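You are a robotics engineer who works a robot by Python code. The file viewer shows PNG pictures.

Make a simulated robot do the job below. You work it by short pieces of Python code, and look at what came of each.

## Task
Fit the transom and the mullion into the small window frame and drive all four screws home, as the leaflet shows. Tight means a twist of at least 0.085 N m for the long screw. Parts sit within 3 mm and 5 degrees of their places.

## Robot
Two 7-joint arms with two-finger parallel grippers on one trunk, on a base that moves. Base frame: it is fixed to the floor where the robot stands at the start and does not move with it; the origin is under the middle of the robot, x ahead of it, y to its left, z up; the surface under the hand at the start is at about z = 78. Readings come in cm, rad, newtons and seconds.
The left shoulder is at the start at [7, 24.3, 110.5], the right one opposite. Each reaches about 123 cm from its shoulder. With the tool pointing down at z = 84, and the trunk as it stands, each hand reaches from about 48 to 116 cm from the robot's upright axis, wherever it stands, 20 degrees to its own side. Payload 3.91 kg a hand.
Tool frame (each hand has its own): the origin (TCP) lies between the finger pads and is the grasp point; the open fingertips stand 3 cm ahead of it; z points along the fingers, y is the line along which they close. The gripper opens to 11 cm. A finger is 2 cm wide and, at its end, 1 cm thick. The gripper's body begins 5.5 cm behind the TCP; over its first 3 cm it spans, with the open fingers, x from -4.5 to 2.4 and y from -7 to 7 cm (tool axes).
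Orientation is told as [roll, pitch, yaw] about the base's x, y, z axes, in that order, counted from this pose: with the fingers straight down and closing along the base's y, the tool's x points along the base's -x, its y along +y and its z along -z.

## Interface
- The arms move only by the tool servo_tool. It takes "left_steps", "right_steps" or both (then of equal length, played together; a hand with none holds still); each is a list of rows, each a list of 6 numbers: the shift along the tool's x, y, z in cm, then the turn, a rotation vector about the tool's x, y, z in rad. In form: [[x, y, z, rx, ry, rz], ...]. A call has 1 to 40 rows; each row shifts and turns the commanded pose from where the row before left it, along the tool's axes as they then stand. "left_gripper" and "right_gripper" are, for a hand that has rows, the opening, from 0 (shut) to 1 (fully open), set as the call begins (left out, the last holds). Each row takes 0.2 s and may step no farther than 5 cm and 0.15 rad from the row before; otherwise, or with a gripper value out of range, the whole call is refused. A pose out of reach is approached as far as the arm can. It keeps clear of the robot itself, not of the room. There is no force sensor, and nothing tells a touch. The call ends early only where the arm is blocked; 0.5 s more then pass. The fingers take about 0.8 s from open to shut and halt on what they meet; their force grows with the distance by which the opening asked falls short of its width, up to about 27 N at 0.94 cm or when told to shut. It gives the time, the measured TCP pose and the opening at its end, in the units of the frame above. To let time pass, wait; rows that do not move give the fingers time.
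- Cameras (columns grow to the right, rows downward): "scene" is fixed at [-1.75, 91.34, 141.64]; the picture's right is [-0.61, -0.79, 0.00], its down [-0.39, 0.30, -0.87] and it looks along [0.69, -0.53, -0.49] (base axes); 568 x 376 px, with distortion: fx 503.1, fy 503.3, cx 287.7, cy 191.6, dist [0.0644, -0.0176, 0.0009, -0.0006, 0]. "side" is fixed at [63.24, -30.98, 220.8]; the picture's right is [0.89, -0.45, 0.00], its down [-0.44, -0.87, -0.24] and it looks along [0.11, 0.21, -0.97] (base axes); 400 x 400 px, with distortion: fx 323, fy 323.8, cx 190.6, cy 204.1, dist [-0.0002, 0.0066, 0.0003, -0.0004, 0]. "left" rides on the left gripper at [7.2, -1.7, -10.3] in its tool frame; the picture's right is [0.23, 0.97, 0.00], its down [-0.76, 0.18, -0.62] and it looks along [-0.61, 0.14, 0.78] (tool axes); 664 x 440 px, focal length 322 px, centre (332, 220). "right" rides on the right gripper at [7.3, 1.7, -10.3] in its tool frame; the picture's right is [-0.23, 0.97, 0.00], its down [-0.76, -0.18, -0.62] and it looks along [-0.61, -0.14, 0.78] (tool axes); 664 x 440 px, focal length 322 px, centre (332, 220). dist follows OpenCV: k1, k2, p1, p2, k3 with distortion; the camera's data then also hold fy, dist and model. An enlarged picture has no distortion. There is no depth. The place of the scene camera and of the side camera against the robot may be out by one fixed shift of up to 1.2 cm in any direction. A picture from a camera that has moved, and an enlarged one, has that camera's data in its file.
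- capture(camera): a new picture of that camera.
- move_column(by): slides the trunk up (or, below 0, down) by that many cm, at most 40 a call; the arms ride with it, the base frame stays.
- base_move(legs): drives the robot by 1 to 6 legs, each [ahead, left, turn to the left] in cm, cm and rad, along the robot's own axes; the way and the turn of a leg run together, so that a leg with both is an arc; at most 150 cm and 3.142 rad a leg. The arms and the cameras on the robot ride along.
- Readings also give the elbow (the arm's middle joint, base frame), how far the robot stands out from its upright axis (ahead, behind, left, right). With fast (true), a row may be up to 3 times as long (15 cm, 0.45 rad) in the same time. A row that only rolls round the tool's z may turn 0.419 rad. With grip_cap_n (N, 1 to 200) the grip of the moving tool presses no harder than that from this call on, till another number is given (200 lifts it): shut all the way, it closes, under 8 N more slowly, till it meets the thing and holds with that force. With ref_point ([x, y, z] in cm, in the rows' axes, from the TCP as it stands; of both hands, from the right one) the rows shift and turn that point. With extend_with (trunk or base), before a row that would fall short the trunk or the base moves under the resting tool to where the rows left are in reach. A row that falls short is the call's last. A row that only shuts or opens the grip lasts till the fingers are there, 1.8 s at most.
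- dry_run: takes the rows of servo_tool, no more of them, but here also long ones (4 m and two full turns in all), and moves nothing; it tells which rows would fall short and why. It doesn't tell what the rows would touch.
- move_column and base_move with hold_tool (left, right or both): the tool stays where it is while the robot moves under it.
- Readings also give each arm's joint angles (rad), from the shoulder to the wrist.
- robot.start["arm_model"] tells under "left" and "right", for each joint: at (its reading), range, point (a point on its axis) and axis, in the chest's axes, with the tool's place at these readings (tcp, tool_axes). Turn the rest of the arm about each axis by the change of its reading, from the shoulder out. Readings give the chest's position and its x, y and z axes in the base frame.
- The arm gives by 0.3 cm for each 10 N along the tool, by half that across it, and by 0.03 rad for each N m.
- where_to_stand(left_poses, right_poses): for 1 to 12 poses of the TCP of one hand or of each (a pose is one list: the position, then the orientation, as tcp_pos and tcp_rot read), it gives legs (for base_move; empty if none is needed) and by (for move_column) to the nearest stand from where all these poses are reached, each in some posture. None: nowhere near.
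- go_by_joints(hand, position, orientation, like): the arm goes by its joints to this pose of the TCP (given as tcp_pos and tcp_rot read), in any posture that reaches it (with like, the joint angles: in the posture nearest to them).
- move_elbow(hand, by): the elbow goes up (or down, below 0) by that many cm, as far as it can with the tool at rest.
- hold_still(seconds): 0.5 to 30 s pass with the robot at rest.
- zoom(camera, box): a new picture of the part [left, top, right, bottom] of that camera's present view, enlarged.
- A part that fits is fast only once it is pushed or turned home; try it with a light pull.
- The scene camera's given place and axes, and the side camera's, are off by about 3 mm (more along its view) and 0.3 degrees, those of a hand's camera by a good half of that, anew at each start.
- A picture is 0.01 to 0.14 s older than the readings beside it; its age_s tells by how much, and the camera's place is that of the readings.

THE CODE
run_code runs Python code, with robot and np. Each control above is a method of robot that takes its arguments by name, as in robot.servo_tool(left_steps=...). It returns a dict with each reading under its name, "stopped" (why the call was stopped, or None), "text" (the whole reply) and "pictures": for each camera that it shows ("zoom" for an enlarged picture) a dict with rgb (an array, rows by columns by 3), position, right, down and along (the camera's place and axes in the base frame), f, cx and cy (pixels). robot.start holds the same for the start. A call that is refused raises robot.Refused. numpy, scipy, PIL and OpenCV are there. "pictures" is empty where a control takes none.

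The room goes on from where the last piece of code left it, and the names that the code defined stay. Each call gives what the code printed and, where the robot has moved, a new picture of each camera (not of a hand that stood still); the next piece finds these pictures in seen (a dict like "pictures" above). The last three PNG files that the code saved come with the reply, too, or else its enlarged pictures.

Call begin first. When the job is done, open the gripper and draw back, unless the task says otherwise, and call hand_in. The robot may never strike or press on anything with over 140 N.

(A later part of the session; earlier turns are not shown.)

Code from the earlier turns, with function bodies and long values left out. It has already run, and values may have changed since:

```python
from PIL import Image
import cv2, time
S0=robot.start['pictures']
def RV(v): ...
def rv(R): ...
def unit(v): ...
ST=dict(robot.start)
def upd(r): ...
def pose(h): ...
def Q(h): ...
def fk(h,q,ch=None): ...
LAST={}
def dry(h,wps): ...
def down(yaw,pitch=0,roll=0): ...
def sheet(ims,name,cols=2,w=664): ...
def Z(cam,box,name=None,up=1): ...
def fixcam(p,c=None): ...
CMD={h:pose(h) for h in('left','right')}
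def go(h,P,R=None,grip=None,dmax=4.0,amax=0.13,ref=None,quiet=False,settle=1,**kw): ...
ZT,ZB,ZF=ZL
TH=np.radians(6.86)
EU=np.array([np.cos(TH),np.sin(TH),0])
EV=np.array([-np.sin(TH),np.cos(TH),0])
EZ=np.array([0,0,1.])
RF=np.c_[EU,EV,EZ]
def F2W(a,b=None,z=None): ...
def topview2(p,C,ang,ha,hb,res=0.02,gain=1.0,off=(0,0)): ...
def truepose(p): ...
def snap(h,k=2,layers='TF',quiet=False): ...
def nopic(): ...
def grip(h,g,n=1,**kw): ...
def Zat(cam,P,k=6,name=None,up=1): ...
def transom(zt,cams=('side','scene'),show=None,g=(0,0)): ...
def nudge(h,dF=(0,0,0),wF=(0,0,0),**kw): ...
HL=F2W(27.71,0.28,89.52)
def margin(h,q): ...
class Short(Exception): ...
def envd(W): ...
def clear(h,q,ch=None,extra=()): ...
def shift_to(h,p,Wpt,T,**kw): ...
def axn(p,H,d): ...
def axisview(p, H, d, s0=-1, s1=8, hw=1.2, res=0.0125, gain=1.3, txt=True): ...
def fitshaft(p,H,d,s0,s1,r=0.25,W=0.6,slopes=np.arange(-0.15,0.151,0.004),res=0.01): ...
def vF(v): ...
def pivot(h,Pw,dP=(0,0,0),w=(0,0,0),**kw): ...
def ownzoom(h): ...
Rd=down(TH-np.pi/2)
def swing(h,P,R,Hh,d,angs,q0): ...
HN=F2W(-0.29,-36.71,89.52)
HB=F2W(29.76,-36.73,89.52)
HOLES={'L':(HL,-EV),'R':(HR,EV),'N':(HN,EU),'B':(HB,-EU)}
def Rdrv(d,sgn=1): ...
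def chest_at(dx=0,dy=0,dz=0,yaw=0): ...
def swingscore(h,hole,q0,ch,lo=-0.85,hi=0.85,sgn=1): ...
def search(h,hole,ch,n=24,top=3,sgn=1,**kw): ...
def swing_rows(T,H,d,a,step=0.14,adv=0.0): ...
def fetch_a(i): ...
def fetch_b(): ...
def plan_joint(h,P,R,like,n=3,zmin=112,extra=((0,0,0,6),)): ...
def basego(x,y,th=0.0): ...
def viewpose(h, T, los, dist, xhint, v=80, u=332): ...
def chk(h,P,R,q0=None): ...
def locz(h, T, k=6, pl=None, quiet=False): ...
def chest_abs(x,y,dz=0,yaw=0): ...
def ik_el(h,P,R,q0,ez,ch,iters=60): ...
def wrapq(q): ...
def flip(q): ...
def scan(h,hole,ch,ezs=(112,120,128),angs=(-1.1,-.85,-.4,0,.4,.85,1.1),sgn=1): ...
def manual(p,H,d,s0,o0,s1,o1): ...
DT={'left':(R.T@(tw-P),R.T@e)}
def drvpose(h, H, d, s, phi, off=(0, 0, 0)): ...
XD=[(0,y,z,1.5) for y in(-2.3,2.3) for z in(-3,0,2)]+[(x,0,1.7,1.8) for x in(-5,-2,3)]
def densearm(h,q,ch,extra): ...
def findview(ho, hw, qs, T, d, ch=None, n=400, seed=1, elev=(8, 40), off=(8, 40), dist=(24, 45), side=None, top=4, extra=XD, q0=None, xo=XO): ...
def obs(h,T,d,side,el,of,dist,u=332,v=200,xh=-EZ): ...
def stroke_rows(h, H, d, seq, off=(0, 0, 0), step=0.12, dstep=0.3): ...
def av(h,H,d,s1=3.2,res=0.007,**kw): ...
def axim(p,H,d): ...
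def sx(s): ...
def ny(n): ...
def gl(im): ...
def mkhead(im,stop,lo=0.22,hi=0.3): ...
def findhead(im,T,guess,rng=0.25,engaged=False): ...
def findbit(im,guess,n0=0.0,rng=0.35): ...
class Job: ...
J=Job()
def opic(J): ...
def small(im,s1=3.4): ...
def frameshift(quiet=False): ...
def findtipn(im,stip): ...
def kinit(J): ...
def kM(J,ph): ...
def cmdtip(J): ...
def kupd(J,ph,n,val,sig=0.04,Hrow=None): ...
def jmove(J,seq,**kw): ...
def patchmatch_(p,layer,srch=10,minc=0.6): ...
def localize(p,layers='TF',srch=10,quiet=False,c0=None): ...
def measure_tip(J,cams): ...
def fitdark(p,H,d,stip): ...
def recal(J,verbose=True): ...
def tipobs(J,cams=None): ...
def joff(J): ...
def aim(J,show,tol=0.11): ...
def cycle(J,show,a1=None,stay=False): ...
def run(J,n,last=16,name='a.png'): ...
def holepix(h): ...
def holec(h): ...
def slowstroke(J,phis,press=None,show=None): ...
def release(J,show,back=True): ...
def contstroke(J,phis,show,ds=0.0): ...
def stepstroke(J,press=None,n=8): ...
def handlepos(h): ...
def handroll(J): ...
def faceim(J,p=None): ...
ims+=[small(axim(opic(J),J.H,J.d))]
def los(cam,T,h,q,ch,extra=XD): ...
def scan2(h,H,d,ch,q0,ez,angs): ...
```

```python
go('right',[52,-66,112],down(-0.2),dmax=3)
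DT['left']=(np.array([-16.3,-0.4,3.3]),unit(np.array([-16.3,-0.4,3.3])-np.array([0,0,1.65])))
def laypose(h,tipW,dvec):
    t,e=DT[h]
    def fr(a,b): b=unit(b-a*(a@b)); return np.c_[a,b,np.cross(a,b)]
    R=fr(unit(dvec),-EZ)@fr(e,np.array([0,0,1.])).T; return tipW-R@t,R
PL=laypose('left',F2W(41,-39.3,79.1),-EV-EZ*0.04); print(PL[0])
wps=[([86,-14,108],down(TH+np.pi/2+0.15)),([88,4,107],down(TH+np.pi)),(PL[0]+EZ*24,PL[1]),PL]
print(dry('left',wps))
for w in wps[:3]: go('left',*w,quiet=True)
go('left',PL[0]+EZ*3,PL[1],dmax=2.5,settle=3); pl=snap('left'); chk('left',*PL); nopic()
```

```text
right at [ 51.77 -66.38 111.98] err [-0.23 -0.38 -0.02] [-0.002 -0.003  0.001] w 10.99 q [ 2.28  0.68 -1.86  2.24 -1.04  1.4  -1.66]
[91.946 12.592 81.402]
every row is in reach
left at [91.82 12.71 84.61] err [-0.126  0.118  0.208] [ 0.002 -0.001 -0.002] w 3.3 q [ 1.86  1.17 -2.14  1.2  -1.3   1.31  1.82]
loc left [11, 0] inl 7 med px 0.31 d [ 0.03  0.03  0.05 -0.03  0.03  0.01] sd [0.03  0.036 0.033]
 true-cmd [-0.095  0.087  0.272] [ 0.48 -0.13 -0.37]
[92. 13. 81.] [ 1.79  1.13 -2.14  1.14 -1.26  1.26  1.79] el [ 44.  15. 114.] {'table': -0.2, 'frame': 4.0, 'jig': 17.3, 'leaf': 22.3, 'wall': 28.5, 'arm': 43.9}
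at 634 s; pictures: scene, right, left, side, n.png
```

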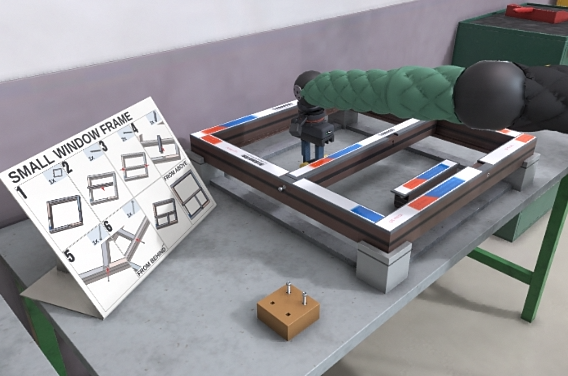

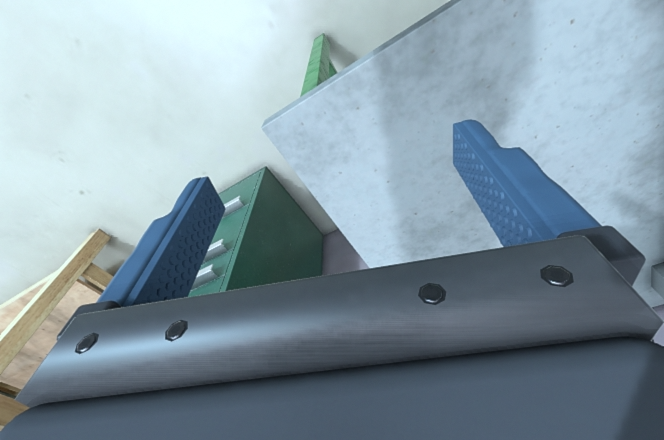

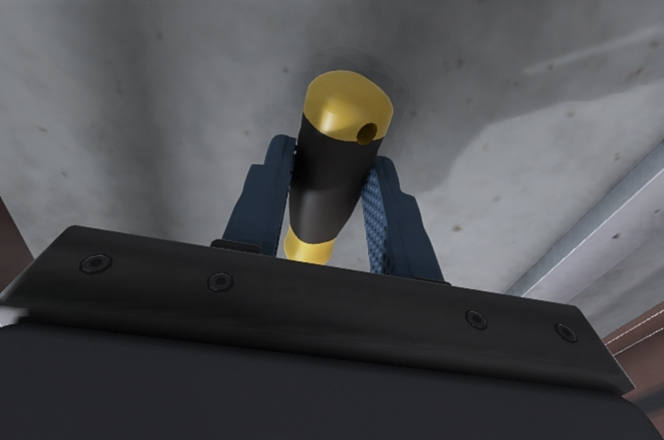

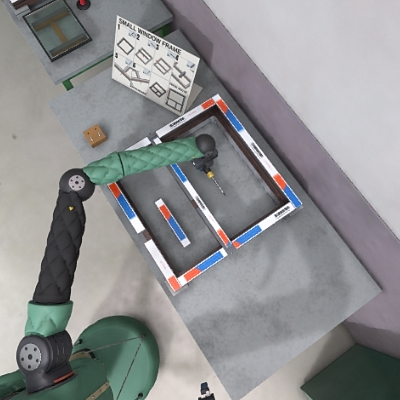

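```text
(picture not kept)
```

```python
nudge('left',(0,0,-3.25),dmax=0.6,settle=2)
grip('left',0.34); grip('left',0.34,3); grip('left',0.55); grip('left',0.55,2)
nudge('left',(0,0,10),dmax=2); nudge('left',(0,0,17),dmax=3.5)
go('left',[70,8,112],down(TH+np.pi),quiet=True); go('left',[62,-2,112],down(TH+np.pi/2))
zd2=Zat('side',F2W(41,-29,79),6)
Image.fromarray(topview2(zd2,F2W(41,-18.7,79.3),TH-np.pi/2,11.5,3,res=0.03,off=(10,0))).save('a.png')
```

```text
left at [91.82 12.79 82.03] err [-0.126  0.198  0.878] [ 0.001 -0.001 -0.003] w 3.3 q [ 1.81  1.16 -2.13  1.17 -1.28  1.28  1.8 ]
left grip 3.72
left grip 3.72
left grip 6.02
left grip 6.02
left at [91.98 12.65 91.19] err [0.034 0.058 0.038] [ 0.    -0.001  0.005] w 6.02 q [ 1.94  1.17 -2.12  1.2  -1.31  1.41  1.83]
left at [ 91.89  12.79 108.13] err [-0.056  0.198 -0.022] [-0.001  0.002  0.005] w 6.02 q [ 2.12  1.14 -2.08  1.14 -1.31  1.65  1.83]
left at [ 61.87  -1.91 112.08] err [-0.13  0.09  0.08] [0.003 0.004 0.003] w 6.02 q [ 2.25  1.56 -1.82  2.05 -1.35  1.95 -0.76]
at 648 s; pictures: scene, left, side, a.png
```

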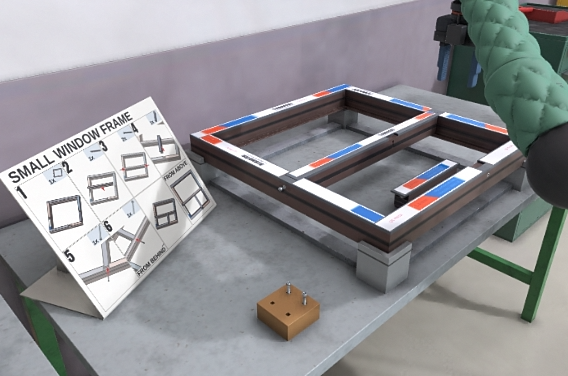

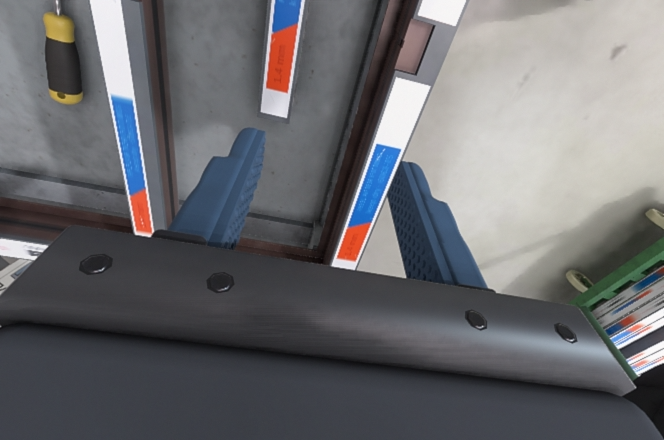

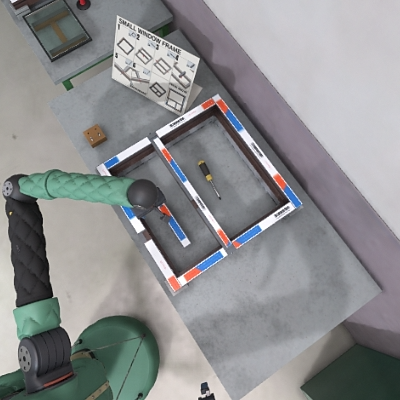

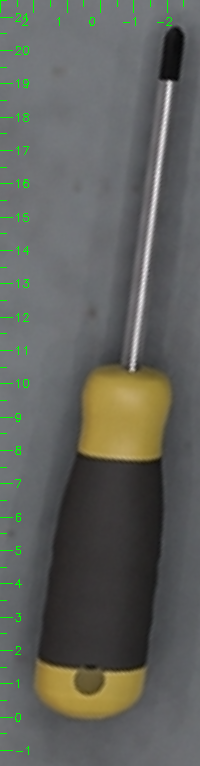

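```python
def rob2w(p):
    bx,by,bt=ST['robot x, y, heading']; return np.array([bx,by,0])+RV([0,0,bt])@np.array(p,float)
bt=ST['robot x, y, heading'][2]
wps=[(rob2w([34,52,108]),down(bt+np.pi/2+0.3)),(rob2w([27,48,84]),down(bt+np.pi/2+0.3))]
print(dry('left',wps)); chk('left',*wps[0]); chk('left',*wps[1])
for w in wps: go('left',*w)
print(ST['left_elbow'],ST['stands out'])
```

```text
left hand would fall short: row 2 (row 2: joint 4 at its end (1 is at the shoulder); short by 21.6 cm and 0.0 rad; the last pose is in reach with the trunk moved by 20.0 cm; with extend_with the robot looks for a place from which the rows are in reach)
[ 42.  -5. 108.] no ik
[34. -8. 84.] no ik
left at [ 41.96  -5.22 108.11] err [0.067 0.06  0.11 ] [-0.002 -0.    -0.003] w 6.02 q [ 2.06  1.85 -1.49  2.46 -1.21  2.02 -0.58]
clock: 650.6
left_tcp_pos: [40.83, -5.67, 104.21]
left_tcp_rot: [0.0, 0.002, 1.722]
left_grip_width: 6.02
left_joint angles: [1.92, 1.915, -1.452, 2.517, -1.271, 1.922, -0.621]
left_elbow: [5.27, 24.95, 105.26]
left hand out of reach, approached as far as the arm can: row 2 (row 2: joint 4 at its end (1 is at the shoulder); short by 3.1 cm and 0.0 rad)
right_tcp_pos: [51.81, -66.19, 111.8]
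right_tcp_rot: [-0.003, -0.003, -0.199]
right_grip_width: 10.99
right_joint angles: [2.279, 0.682, -1.864, 2.229, -1.038, 1.398, -1.674]
right_elbow: [33.35, -112.85, 137.83]
left joints allow a turn about the tool's z of: [2.269, -3.665]
trunk travel left (down, up): [-54.4, 39.6]
robot x, y, heading: [0.69, -51.78, -0.146]
stands out: [57.7, 27.0, 85.1, 64.0]
chest position: [1.42, -51.31, 109.89]
chest axes: [[0.9889, -0.1484, -0.0052], [0.1484, 0.9889, -0.0025], [0.0055, 0.0017, 1.0]]
Traceback (most recent call last):
  File "code106", line 7, in <module>
    for w in wps: go('left',*w)
                  ~~^^^^^^^^^^^
  File "code13", line 26, in go
    r=servo(h,path_rows(h,[(P,R)],dmax=dmax,amax=amax,ref=ref)+[[0.]*6]*settle,grip,**kw)
  File "code44", line 10, in servo
    CMD[h]=pose(h); print(r['text']); raise Short(str(r['stopped']))
                                      ^^^^^^^^^^^^^^^^^^^^^^^^^^^^^^
Short: None
at 651 s; pictures: scene, left, side
```

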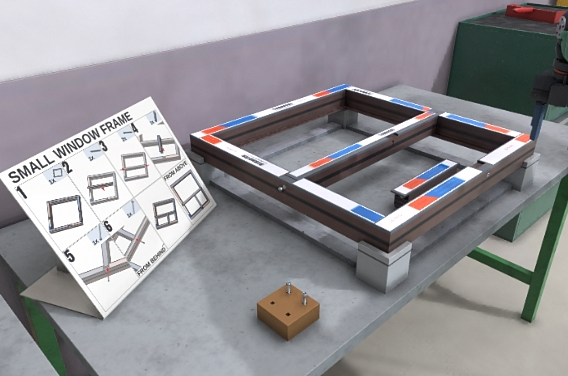

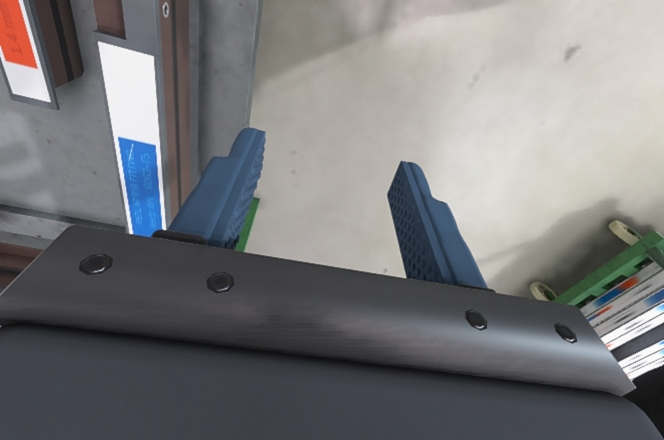

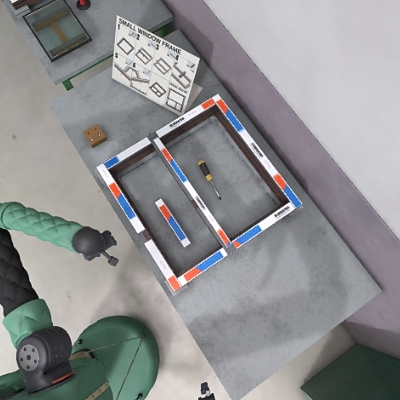

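```python
def gopath(h,wps,grip=None,**kw):
    t=dry(h,wps)
    if 'every row' not in t: raise Short(t)
    for w in wps[:-1]: go(h,*w,grip=grip,quiet=True,settle=0,**kw)
    return go(h,*wps[-1],grip=grip,**kw)
Rp=CMD['left'][1]
gopath('left',[(rob2w([27,66,100]),Rp),(rob2w([22,64,70]),Rp),(rob2w([20,50,55]),Rp)]); print(ST['left_elbow'],ST['stands out'])
# where will the right hand be after the drive?
def after(P,x,y,th):
    bx,by,bt=ST['robot x, y, heading']; return np.array([x,y,0])+RV([0,0,th-bt])@(np.array(P)-[bx,by,0])
for k in('left_tcp_pos','left_elbow','right_tcp_pos','right_elbow'): print(k,after(ST[k],12,5,0.5))
scan2('right',HL,-EV,chest_abs(12,5,0,0.5),[1.87,0.3,-1.9,1.6,-1.27,1.25,-0.19],112,(-0.8,0.1,0.88))
scan2('right',HL,-EV,chest_abs(12,5,0,0.5),[1.87,0.3,-1.9,1.6,-1.27,1.25,-0.19],124,(-0.8,0.1,0.88))
```

```text
left at [27.43 -4.93 54.99] err [-0.321  0.292 -0.01 ] [ 0.    -0.002  0.   ] w 6.02 q [ 1.32  1.8  -2.46  2.39 -2.54  0.85 -0.32]
[8.84, 25.54, 109.43] [57.5, 27.0, 86.9, 64.1]
left_tcp_pos [ 5.142 58.515 54.99 ]
left_elbow [-28.045  71.654 109.43 ]
right_tcp_pos [ 61.328  24.105 112.03 ]
right_elbow [ 74.717 -24.185 137.82 ]
  -0.80 [ 1.62  0.2  -1.78  1.2  -0.68  1.65 -0.27] m 0.36 [ 80.   6. 112.] env 6.5 scene 6.9 side 3.8
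   0.10 [ 1.61  0.24 -1.62  1.59 -1.62  1.6   0.15] m 0.41 [ 81.   3. 112.] env 9.6 scene 3.7 side -2.6
   0.88 [ 1.62  0.17 -1.76  1.8  -2.34  1.81  0.42] m 0.20 [ 80.   7. 112.] env 8.1 scene -3.5 side -2.6
  -0.80 [ 1.87  0.07 -2.26  1.2  -0.26  1.51 -0.54] m 0.31 [ 76.  10. 124.] env 6.5 scene 6.9 side -0.3
   0.10 [ 1.86  0.19 -1.94  1.59 -1.37  1.33  0.13] m 0.60 [ 79.   5. 124.] env 9.6 scene 3.7 side -2.6
   0.88 [ 1.86  0.1  -2.01  1.8  -2.12  1.6   0.59] m 0.41 [ 77.   9. 124.] env 8.1 scene -3.5 side -4.8
at 657 s; pictures: scene, left, side
```

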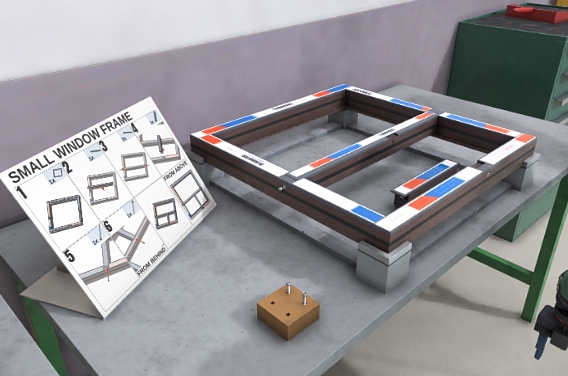

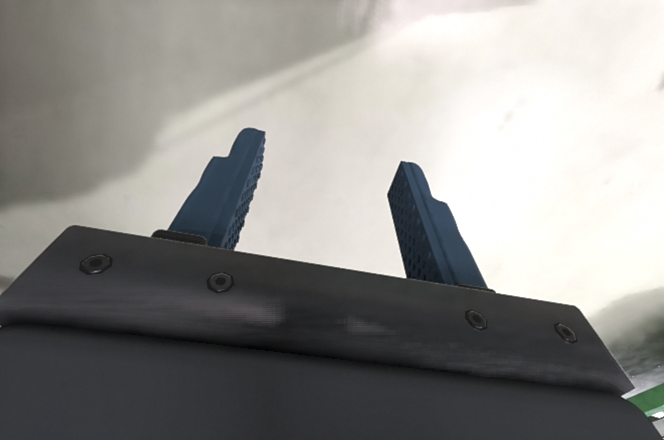

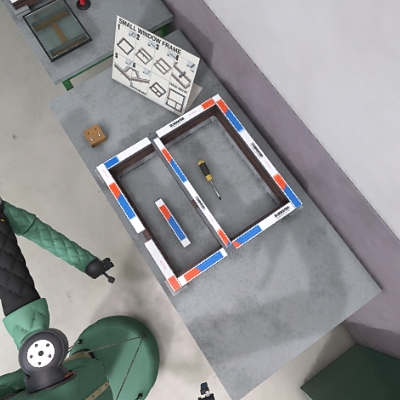

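```python
def basego(x,y,th=0.0,turn_first=True):
    bx,by,bt=ST['robot x, y, heading']; dx,dy=x-bx,y-by; a=th if turn_first else bt
    tr=[float(np.cos(a)*dx+np.sin(a)*dy),float(-np.sin(a)*dx+np.cos(a)*dy),0.0]; tu=[0.0,0.0,float(th-bt)]
    legs=[l for l in([tu,tr] if turn_first else [tr,tu]) if np.abs(l).max()>0.005]
    r=upd(robot.base_move(legs=legs)); LAST['r']=r
    r=upd(robot.hold_still(seconds=0.6))
    for h in CMD: CMD[h]=pose(h)
    print('base',ST['robot x, y, heading'],ST['chest position'],CMD['left'][0],CMD['right'][0])
basego(12.5,-2,0.6)
GD=F2W(40.82,-23.0,81.3); Rd2=down(TH-np.pi/2-0.123)
chk('right',GD,Rd2)
gopath('right',[(GD+EZ*22,Rd2),(GD+EZ*8,Rd2)],grip=0.55,settle=3); p=snap('right'); off=truepose(p)[0]-CMD['right'][0]
go('right',GD+EZ*3-off,Rd2,dmax=1.5,settle=3); p=snap('right'); print(truepose(p)[0]-GD); nopic()
```

```text
base [13.47, -2.19, 0.589] [13.62, -2.1, 109.86] [ 1.74 49.86 54.93] [ 60.85  20.96 111.86]
[92. 12. 81.] [ 2.03  0.82 -2.39  1.87 -1.38  1.04 -0.11] el [ 83. -30. 125.] {'table': -0.3, 'frame': 3.7, 'jig': 14.9, 'leaf': 21.5, 'wall': 28.7, 'arm': 63.2}
Traceback (most recent call last):
  File "code108", line 13, in <module>
    gopath('right',[(GD+EZ*22,Rd2),(GD+EZ*8,Rd2)],grip=0.55,settle=3); p=snap('right'); off=truepose(p)[0]-CMD['right'][0]
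    ~~~~~~^^^^^^^^^^^^^^^^^^^^^^^^^^^^^^^^^^^^^^^^^^^^^^^^^^^^^^^^^^^
  File "code107", line 5, in gopath
    for w in wps[:-1]: go(h,*w,grip=grip,quiet=True,settle=0,**kw)
                       ~~^^^^^^^^^^^^^^^^^^^^^^^^^^^^^^^^^^^^^^^^^
TypeError: go() got multiple values for keyword argument 'settle'
at 662 s; pictures: scene, right, left, side
```

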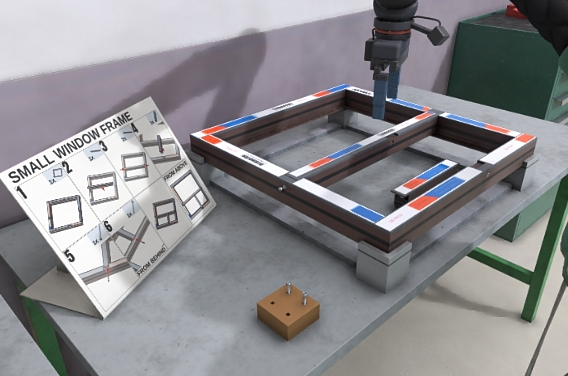

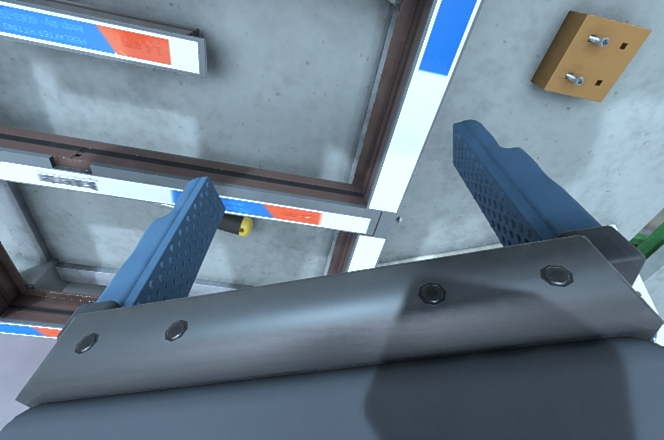

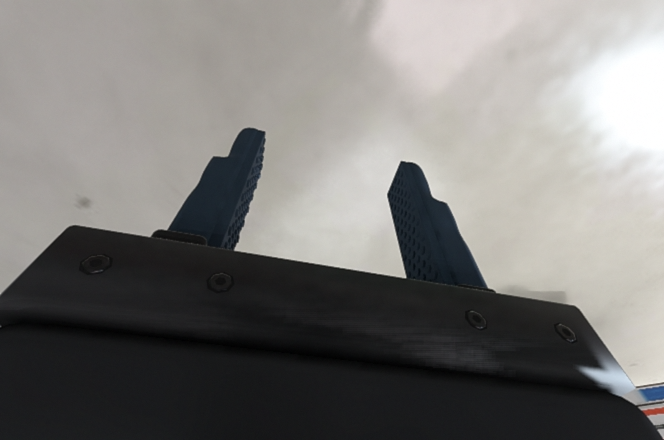

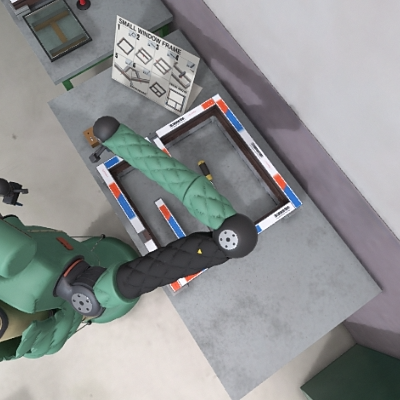

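```python
def gopath(h,wps,grip=None,settle=1,**kw):
    t=dry(h,wps)
    if 'every row' not in t: raise Short(t)
    for w in wps[:-1]: go(h,*w,grip=grip,quiet=True,settle=0,**kw)
    return go(h,*wps[-1],grip=grip,settle=settle,**kw)
FS=frameshift()
gopath('right',[(GD+EZ*22,Rd2),(GD+EZ*8,Rd2)],grip=0.55,settle=3); p=snap('right'); off=truepose(p)[0]-CMD['right'][0]
go('right',GD+EZ*3-off,Rd2,dmax=1.5,settle=3); p=snap('right'); print(truepose(p)[0]-GD); nopic()
```

```text
frame shift a,b,turn [-0.048 -0.11   0.   ] 56
right at [91.8  12.27 89.32] err [ 0.012 -0.127  0.02 ] [0.004 0.002 0.002] w 6.02 q [ 2.02  0.92 -2.19  1.91 -1.4   1.24 -0.11]
loc right [25, 0] inl 20 med px 0.34 d [-0.06 -0.11  0.07  0.11  0.13 -0.03] sd [0.028 0.032 0.014]
 true-cmd [-0.009 -0.149  0.082] [ 0.46 -0.07  0.16]
right at [91.84 12.58 84.28] err [0.042 0.035 0.062] [0.002 0.001 0.001] w 6.02 q [ 1.91  0.93 -2.15  1.9  -1.47  1.22 -0.08]
loc right [14, 0] inl 9 med px 0.64 d [-0.   -0.04  0.05  0.1   0.12 -0.09] sd [0.032 0.027 0.013]
 true-cmd [-0.031 -0.085  0.083] [0.27 0.16 0.03]
[-0.021  0.064  3.001]
at 669 s; pictures: scene, right, side, n.png
```

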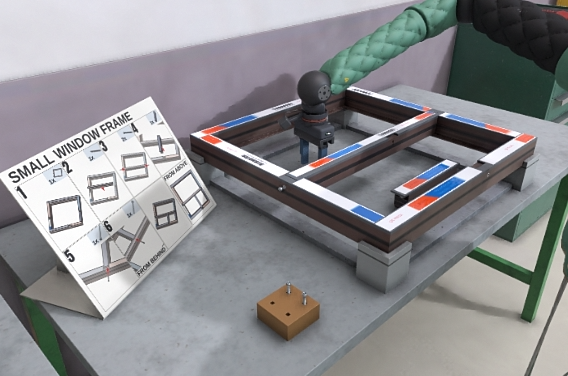

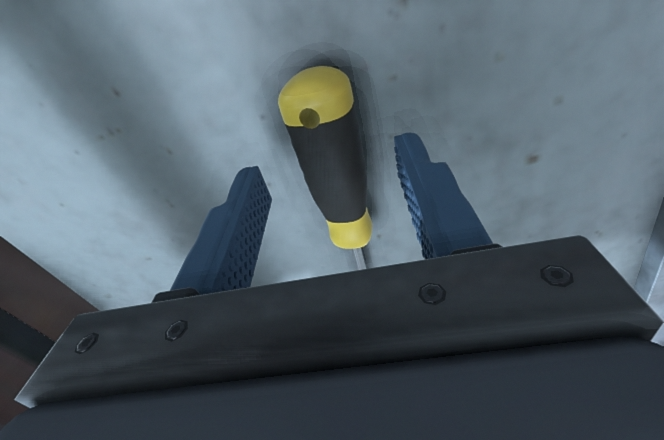

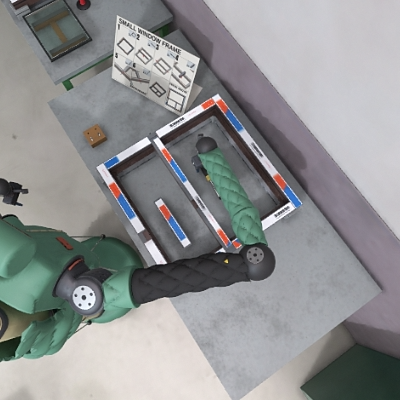

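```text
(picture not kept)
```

```python
nudge('right',(0,0,-3.03),dmax=0.7,settle=2)
grip('right',0); grip('right',0,2)
nudge('right',(0,0,4),dmax=1); nudge('right',(0,0,16),dmax=2.5)
DT['right']=(np.array([-16.4,0,2.7]),unit([-1,0,0.06]))
o=transom(ZF,cams=('scene',)) if False else None
HL=F2W(27.71+FS[0],0.28+FS[1],89.50); HOLES['L']=(HL,-EV)
T0=drvpose('right',HL,-EV,4.5,0); chk('right',*T0)
gopath('right',[(F2W(27.7,5,103),Rd),(T0[0]+EZ*11,T0[1]),T0],dmax=3,settle=3)
a1=Zat('scene',HL+EV*3,6); a2=Zat('side',HL+EV*3,6)
sheet([axisview(a,HL,-EV,-0.6,10) for a in(a1,a2)],'a.png',cols=1,w=848)
```

```text
right at [91.76 12.57 81.18] err [-0.038  0.025 -0.008] [0.002 0.001 0.001] w 6.02 q [ 1.87  0.92 -2.15  1.89 -1.5   1.18 -0.08]
right grip 3.25
right grip 3.25
right at [91.76 12.43 85.16] err [-0.038 -0.115 -0.028] [0.    0.001 0.002] w 3.25 q [ 1.92  0.93 -2.14  1.9  -1.46  1.24 -0.09]
right at [ 91.79  12.56 101.18] err [-0.008  0.015 -0.008] [0.    0.001 0.002] w 3.25 q [ 2.1   0.94 -2.05  1.88 -1.3   1.44 -0.13]
[73. 55. 91.] [ 1.83  0.12 -1.97  1.37 -1.22  1.34  0.04] el [ 78.   8. 123.] {'table': 9.6, 'frame': 17.3, 'jig': 23.3, 'leaf': 9.5, 'wall': 41.8, 'arm': 54.1}
right at [73.5  54.76 91.39] err [0.055 0.049 0.177] [ 0.004  0.    -0.004] w 3.25 q [ 1.86  0.13 -1.97  1.4  -1.22  1.32  0.06]
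at 683 s; pictures: scene, right, side, a.png
```

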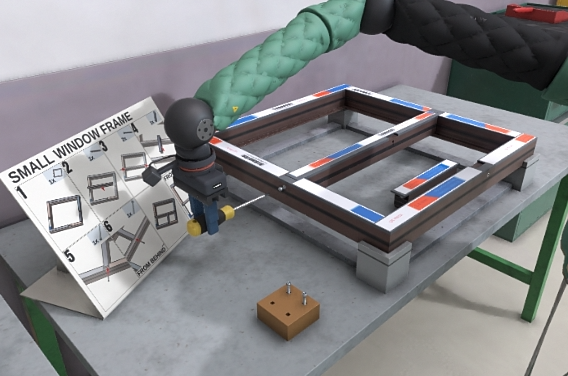

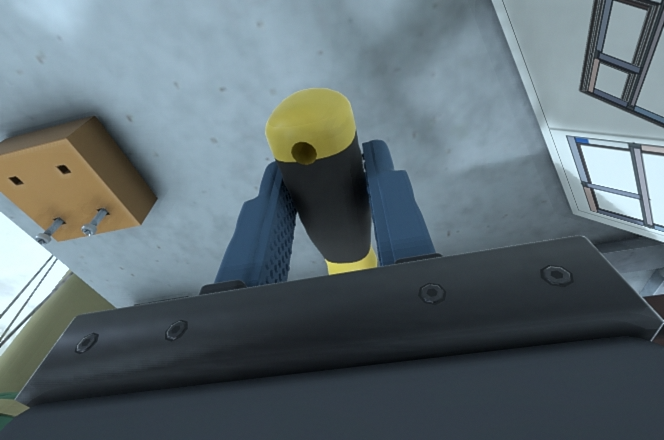

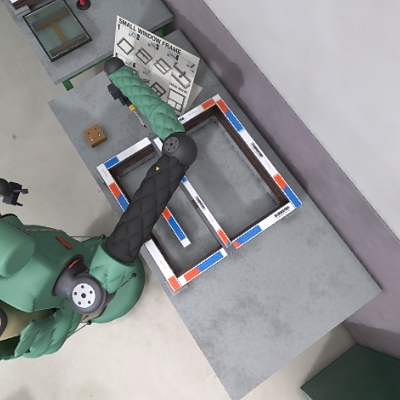

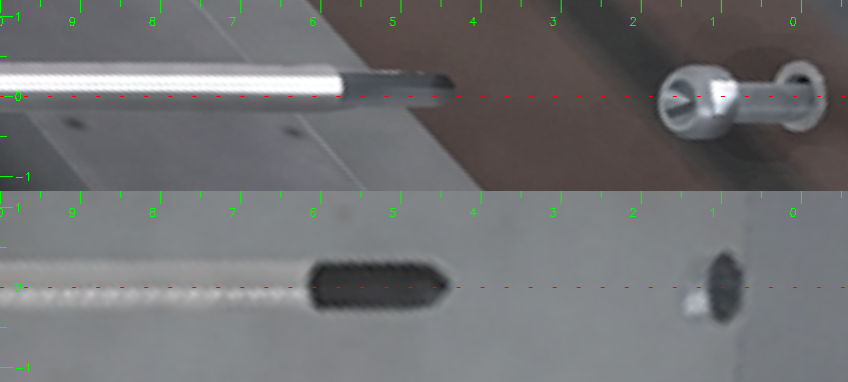

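```python
def tipobs(J,cams=None):
    s=J.cur[0]; vals=[];N=[];ims=[];qs=[]; st=None
    for c in cams or J.cams:
        p=locz(c,J.H-J.d*2.0,quiet=True) if c in('left','right') else Zat(c,J.H-J.d*2.0,6); n=axn(p,J.H,J.d); N.append(n); im=axim(p,J.H,J.d); ims.append(im)
        if c=='side': v,q=findtipn(im,s)
        else:
            _,b=fitshaft(p,J.H,J.d,s+1.8,s+4.2,r=0.31,slopes=np.arange(-0.06,0.061,0.004)); v=b[1]-b[2]*3.0; q=float(b[0])*10
            if st is None: st=findbit(im,s+J.bl,v,rng=0.45)-J.bl; p0=p
        vals.append(v);qs.append(q)
    if len(N)==1: return vals[0]-N[0]@J.axis,st,ims,qs
    o=np.linalg.solve(np.array(N+[J.d]),vals+[-st])
    vd=unit(J.H-p0['position']); w=np.cross(J.d,N[0]); o=o+J.d*((o@w)*(vd@J.d)/(vd@w))
    return J.H+o,st,ims,qs
def gm(im):
    g=cv2.GaussianBlur(np.log(im.astype(np.float32)+10),(0,0),2); m=np.sqrt((np.gradient(g,axis=0)**2+np.gradient(g,axis=1)**2).sum(2)); return np.sqrt(m)
def holeim(J): u,v=J.hole; return Z(J.h,[u-83,v-55,u+83,v+55])['rgb']
def holeref(J): J.ht=gm(holeim(J))[220-52:220+52,332-52:332+52].copy()
def holeshift(J):
    c=cv2.matchTemplate(gm(holeim(J))[110:330,200:464],J.ht,cv2.TM_CCOEFF_NORMED); j,i=np.unravel_index(c.argmax(),c.shape); return (i+200+52-332)/4,(j+110+52-220)/4,float(c[j,i])
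def rollerr(J): return float(rv(pose(J.h)[1]@CMD[J.h][1].T)@J.d)
def cycle(J,show,nsub=2):
    e,k,ims,dr=aim(J,show)
    hs,hn,hq=findhead(ims[0],J.T,J.head,rng=0.3); J.head=hs; sin=hs-0.35-J.press
    jmove(J,[(hs+0.05,J.A0),(sin,J.A0)],dstep=0.2); holeref(J); r0=rollerr(J); log=[]; im=None; stall=False; tp=np.nan
    for i,ph in enumerate(np.linspace(J.A0,J.A1,nsub+1)[1:]):
        jmove(J,[(sin-J.adv*(i+1)/nsub,ph)],step=0.11); du,dv,q=holeshift(J); re=rollerr(J); log.append('%.0f/%.1f'%(re*1000,du))
        if i==(nsub-1)//2:
            im=axim(opic(J),J.H,J.d); tp=findbit(im,hs+J.bl-0.35,rng=0.45)-J.bl
        if re<J.relim or abs(du)>J.dulim: stall=True; break
    show+=[small(ims[0]),small(ims[-1]),small(im if im is not None else axim(opic(J),J.H,J.d))]
    print('%d aim%s k%d dr%.2f| head %.3f n%.2f (q%.2f) depth %.2f | roll %.0f: %s | t%s w%.2f el%.0f'%(J.n,vF(e).round(2),k,dr,hs,hn,hq,hs-tp,r0*1000,' '.join(log),DT[J.h][0].round(2),ST[J.h+'_grip_width'],ST[J.h+'_elbow'][2]))
    J.n+=1; J.log.append(hs)
    if stall: print('STALL at',J.cur); return False
    if np.isfinite(tp): J.head=min(hs,tp+0.36)
    jmove(J,[(J.cur[0],J.A1-0.03),(hs+0.55,J.A1-0.03),(hs+0.55,J.A0)],dstep=0.35,step=0.14); return True
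def run(J,n,nsub=2,last=12,name='a.png'):
    show=[]; t0=time.time(); ok=True
    try:
        for i in range(n):
            ok=cycle(J,show,nsub)
            if not ok: break
    finally:
        if show: sheet(show[-last:],name,cols=3,w=390)
        print('%.0f s'%(time.time()-t0))
    return ok
J=Job(); J.h='right'; J.o='scene'; J.cams=['scene','side']; J.H,J.d=HL,-EV; J.A0,J.A1=-0.78,0.9; J.cur=(4.5,0); J.n=1; J.press=0.12; J.adv=0.04; J.axis=RF@np.array([0,0,-0.09]); J.log=[]; J.bl=1.40; J.g=np.array([0,0,1.7]); J.hole=(304,152); J.relim=-0.016; J.dulim=3.0
im=axim(a1,J.H,J.d); J.head=1.48; J.T=mkhead(im,J.head,lo=0.22,hi=0.35)
DT['right']=(DT['right'][0]+[-0.15,0,-0.0],DT['right'][1])
jmove(J,[(2.4,0),(2.4,J.A0)],dstep=0.7); show=[]
print({k:round(float(v),1) for k,v in clear('right',Q('right')).items()})
e,k,ims,dr=aim(J,show); print(vF(e),k,dr,DT['right'],findhead(ims[0],J.T,J.head)); sheet([small(i,4.6) for i in ims],'a.png',w=510)
```

```text
{'table': 12.7, 'frame': 11.1, 'jig': 21.2, 'leaf': 7.4, 'wall': 30.6, 'arm': 55.1}
[0.044 0.    0.067] 2 0.23153996886998818 (array([-16.522,   0.179,   2.615]), array([-0.998,  0.011,  0.055])) (np.float64(1.4699999999999993), np.float64(-0.015000000000000013), 0.9912590384483337)
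at 688 s; pictures: scene, right, side, a.png
```

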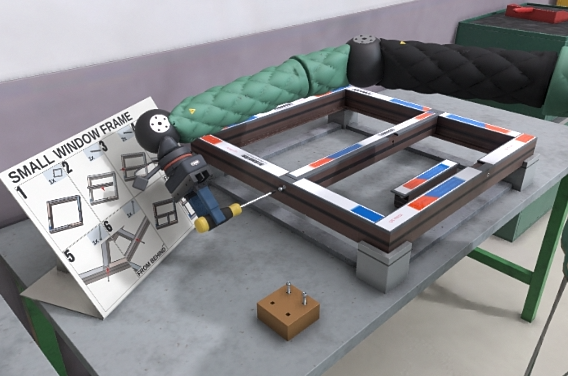

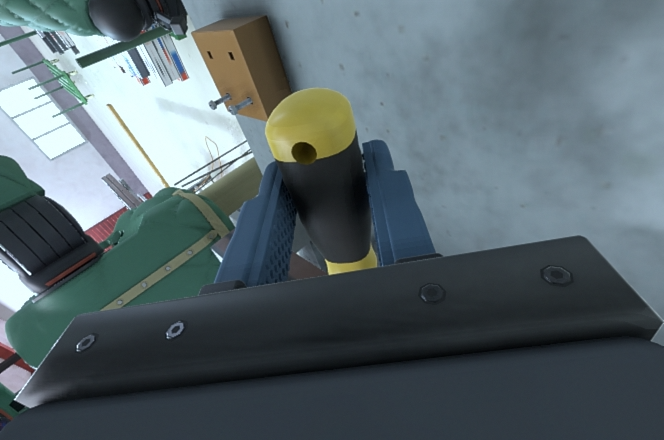

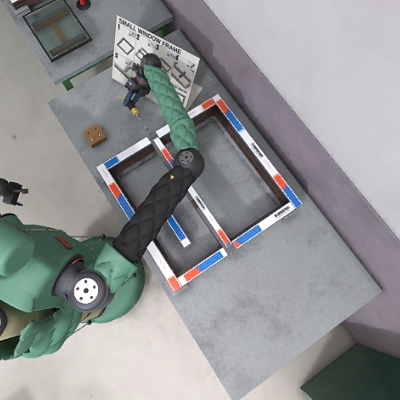

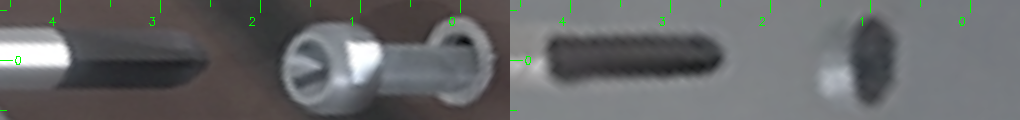

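```python
print(ST['right_elbow']); ims=[]
for s in(1.5,1.15,0.9,0.72):
    jmove(J,[(s,J.A0)],dstep=0.15); im=axim(opic(J),J.H,J.d); ims.append(small(im)); print(s,findbit(im,s+J.bl+0.1)-J.bl,findhead(im,J.T,s+0.3,rng=0.35,engaged=True))
jmove(J,[(1.9,J.A0)],dstep=0.3); im=axim(opic(J),J.H,J.d); ims.append(small(im)); print(findhead(im,J.T,1.1,rng=0.35))
sheet(ims,'a.png',cols=3,w=390)
```

```text
[81.02, 6.0, 111.83]
1.5 1.5499999999999994 (np.float64(1.4799999999999995), np.float64(-0.0050000000000000044), 0.9759150147438049)
1.15 1.1249999999999996 (np.float64(1.0999999999999996), np.float64(0.03500000000000003), 0.7667778134346008)
0.9 0.8699999999999997 (np.float64(1.0499999999999994), np.float64(0.025000000000000022), 0.7537832260131836)
0.72 0.8599999999999999 (np.float64(1.0349999999999997), np.float64(0.025000000000000022), 0.7353654503822327)
(np.float64(1.0749999999999993), np.float64(0.025000000000000022), 0.87991863489151)
at 694 s; pictures: scene, right, side, a.png
```

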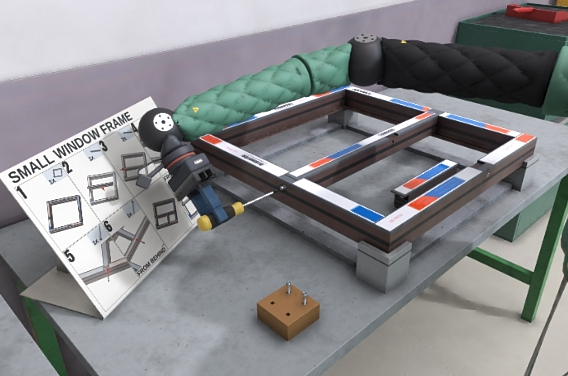

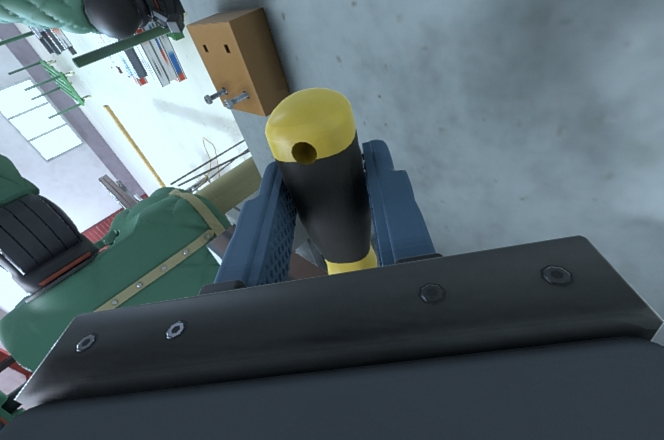

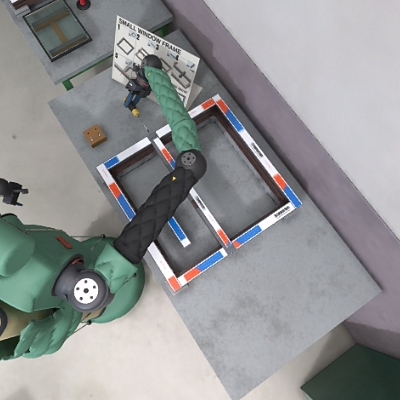

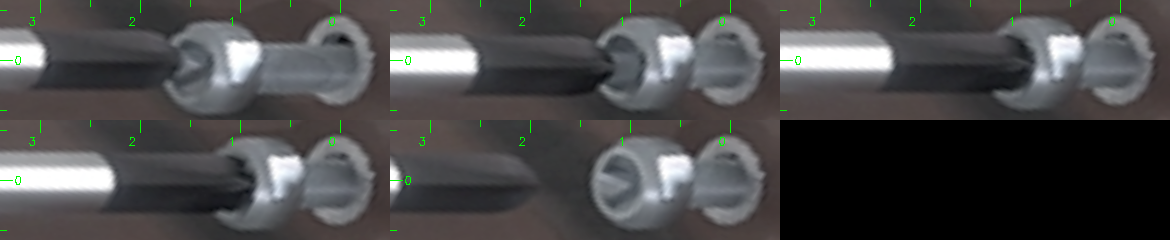

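```python
J.axis=RF@np.array([-0.05,0,-0.02]); J.head=1.07; J.T=mkhead(im,J.head,lo=0.22,hi=0.35)
jmove(J,[(1.65,J.A0)]); ok=run(J,4)
```

```text
1 aim[ 0.07  0.   -0.07] k0 dr0.10| head 1.065 n-0.01 (q0.97) depth 0.34 | roll 0: -4/0.2 -2/1.0 | t[-16.56   0.09   2.67] w3.24 el135
2 aim[-0.05 -0.   -0.02] k1 dr0.09| head 1.030 n-0.02 (q0.87) depth 0.32 | roll -5: -5/0.5 -1/0.5 | t[-16.57  -0.03   2.61] w3.24 el134
3 aim[ 0.07  0.   -0.04] k0 dr0.15| head 0.990 n-0.02 (q0.87) depth 0.33 | roll -3: -6/0.2 -2/0.2 | t[-16.61  -0.06   2.44] w3.23 el134
4 aim[0.   0.   0.07] k0 dr0.12| head 0.960 n-0.02 (q0.86) depth 0.33 | roll -1: 0/2.0 2/2.0 | t[-16.59  -0.07   2.34] w3.15 el134
79 s
at 736 s; pictures: scene, side, a.png
```

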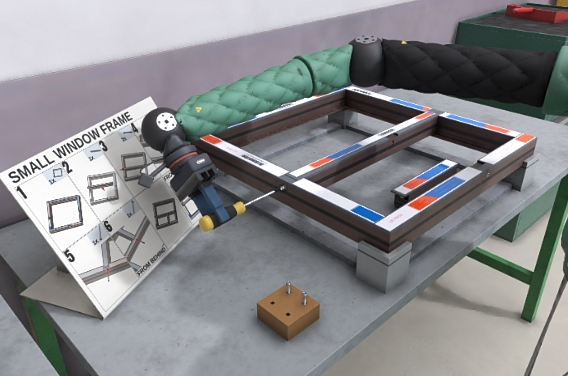

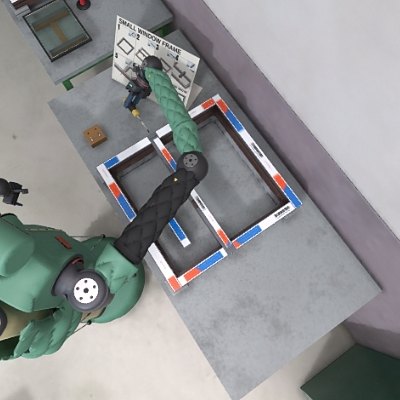

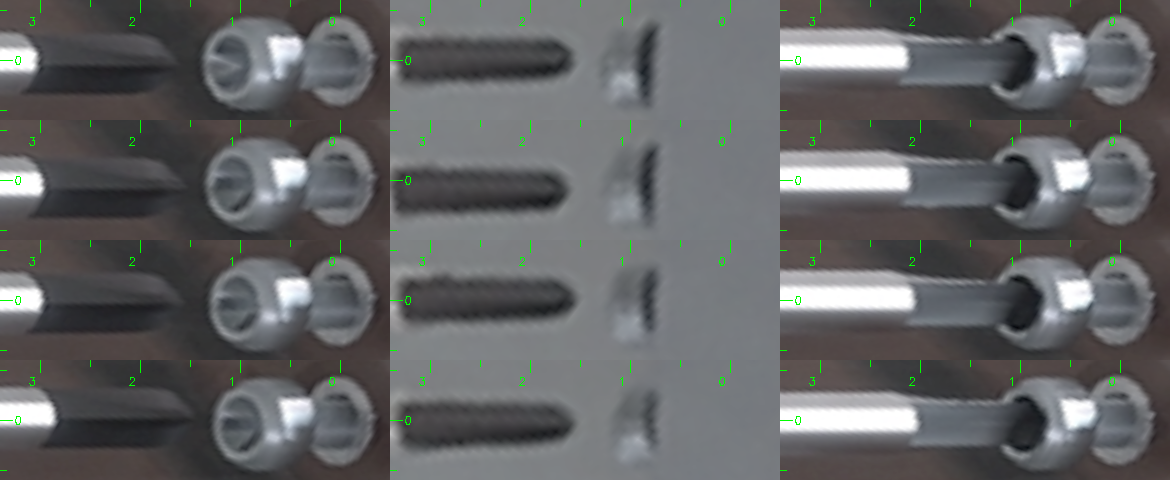

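```python
print(J.cur, J.head, J.n)
ok=run(J,9,last=6)
```

```text
(np.float64(1.5099999999999998), -0.78) 0.9599999999999996 5
5 aim[0.07 0.   0.06] k0 dr0.15| head 0.915 n-0.01 (q0.87) depth 0.32 | roll 4: 3/1.2 -6/1.2 | t[-16.6   -0.06   2.19] w3.13 el134
6 aim[ 0.04  0.   -0.06] k0 dr0.13| head 0.880 n-0.01 (q0.87) depth 0.32 | roll 1: -4/0.2 -0/0.5 | t[-16.63  -0.02   2.01] w3.13 el134
7 aim[-0.05  0.    0.05] k3 dr0.09| head 0.840 n-0.01 (q0.87) depth 0.33 | roll -4: -3/0.2 1/0.2 | t[-16.53  -0.02   1.98] w3.13 el134
8 aim[ 0.03  0.   -0.08] k2 dr0.13| head 0.795 n-0.01 (q0.87) depth 0.32 | roll -1: -2/0.0 1/0.2 | t[-16.63  -0.05   1.65] w3.12 el135
9 aim[ 0.04 -0.   -0.06] k1 dr0.21| head 0.760 n-0.01 (q0.87) depth 0.32 | roll 2: -1/0.0 -6/0.0 | t[-16.67  -0.01   1.55] w3.12 el134
10 aim[-0.02 -0.   -0.05] k1 dr0.05| head 0.720 n-0.01 (q0.89) depth 0.32 | roll 1: -1/0.0 -1/0.0 | t[-16.53  -0.07   1.36] w3.12 el134
11 aim[-0.02 -0.   -0.02] k1 dr0.16| head 0.680 n-0.01 (q0.88) depth 0.32 | roll -1: -6/0.0 -4/0.0 | t[-16.65  -0.05   1.18] w3.12 el135
12 aim[ 0.06  0.   -0.03] k1 dr0.06| head 0.640 n-0.01 (q0.88) depth 0.33 | roll -3: -6/0.0 -5/-0.2 | t[-16.64   0.02   0.91] w3.12 el134
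13 aim[ 0.    0.   -0.08] k1 dr0.17| head 0.600 n-0.01 (q0.87) depth 0.33 | roll 3: -6/0.2 2/0.2 | t[-16.63   0.05   0.74] w3.12 el134
324 s
at 833 s; pictures: scene, right, side, a.png
```

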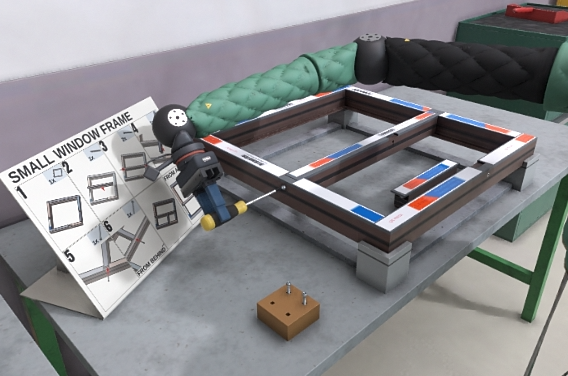

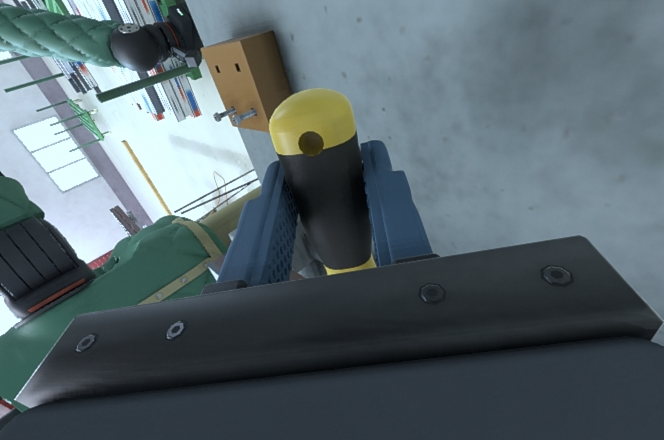

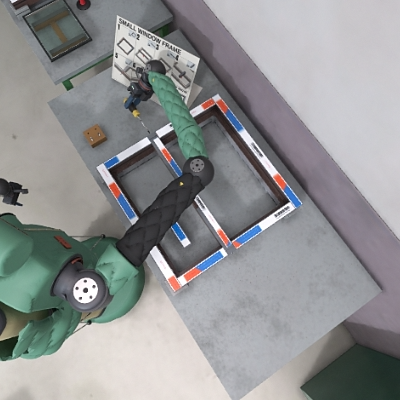

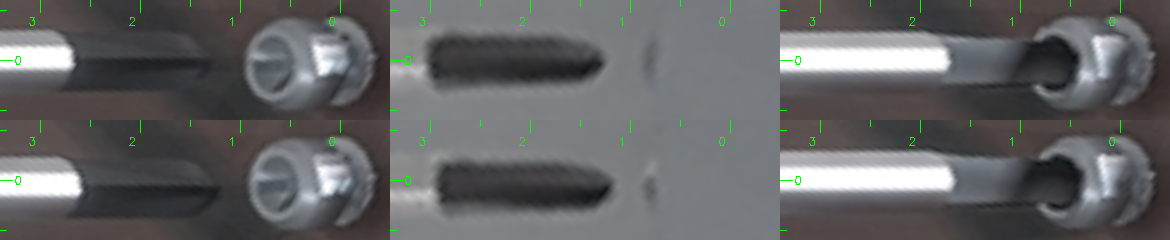

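```python
def cycle(J,show,nsub=2):
    e,k,ims,dr=aim(J,show)
    hs,hn,hq=findhead(ims[0],J.T,J.head,rng=0.3); J.head=hs; sin=hs-0.35-J.press
    jmove(J,[(hs+0.05,J.A0),(sin,J.A0)],dstep=0.2); holeref(J); r0=rollerr(J); log=[]; im=None; stall=False; tp=np.nan
    t0_,e0_=DT[J.h]; DT[J.h]=(t0_+np.array([0,0,J.bias]),e0_)
    try:
        for i,ph in enumerate(np.linspace(J.A0,J.A1,nsub+1)[1:]):
            jmove(J,[(sin-J.adv*(i+1)/nsub,ph)],step=0.11); du,dv,q=holeshift(J); re=rollerr(J); log.append('%.0f/%.1f'%(re*1000,du))
            if i==(nsub-1)//2:
                im=axim(opic(J),J.H,J.d); tp=findbit(im,hs+J.bl-0.35,rng=0.45)-J.bl
            if re<J.relim or abs(du)>J.dulim: stall=True; break
    finally: DT[J.h]=(t0_,e0_)
    show+=[small(ims[0]),small(ims[-1]),small(im if im is not None else axim(opic(J),J.H,J.d))]
    print('%d aim%s k%d dr%.2f| head %.3f n%.2f (q%.2f) depth %.2f | roll %.0f: %s | t%s w%.2f el%.0f'%(J.n,vF(e).round(2),k,dr,hs,hn,hq,hs-tp,r0*1000,' '.join(log),DT[J.h][0].round(2),ST[J.h+'_grip_width'],ST[J.h+'_elbow'][2]))
    J.n+=1; J.log.append(hs)
    if stall: print('STALL at',J.cur); return False
    if np.isfinite(tp): J.head=min(hs,tp+0.36)
    jmove(J,[(J.cur[0],J.A1-0.03),(hs+0.55,J.A1-0.03),(hs+0.55,J.A0)],dstep=0.35,step=0.14); return True
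J.bias=0.18; J.hole=(312,144)
ok=run(J,6,last=6)
```

```text
14 aim[ 0.06 -0.    0.07] k0 dr0.07| head 0.560 n-0.01 (q0.85) depth 0.33 | roll 2: -6/0.0 -1/0.0 | t[-16.68  -0.     0.61] w3.12 el135
15 aim[-0.1  -0.    0.03] k2 dr0.12| head 0.520 n-0.01 (q0.84) depth 0.34 | roll 1: -7/0.2 -4/0.2 | t[-16.57  -0.12   0.54] w3.12 el135
16 aim[ 0.01  0.   -0.06] k0 dr0.14| head 0.480 n0.00 (q0.87) depth 0.33 | roll -1: -4/0.0 -2/0.0 | t[-16.63  -0.12   0.48] w3.12 el135
17 aim[-0.06  0.    0.01] k0 dr0.16| head 0.440 n-0.01 (q0.85) depth 0.33 | roll 2: -4/0.0 -7/0.0 | t[-16.68  -0.07   0.5 ] w3.12 el135
18 aim[ 0.04  0.   -0.09] k2 dr0.14| head 0.400 n-0.01 (q0.85) depth 0.34 | roll 2: -3/0.0 2/0.0 | t[-16.68  -0.11   0.35] w3.12 el135
19 aim[-0.07 -0.    0.01] k0 dr0.16| head 0.365 n0.02 (q0.82) depth 0.33 | roll -1: 0/0.0 1/0.0 | t[-16.72  -0.1    0.44] w3.12 el135
207 s
at 897 s; pictures: scene, side, a.png
```

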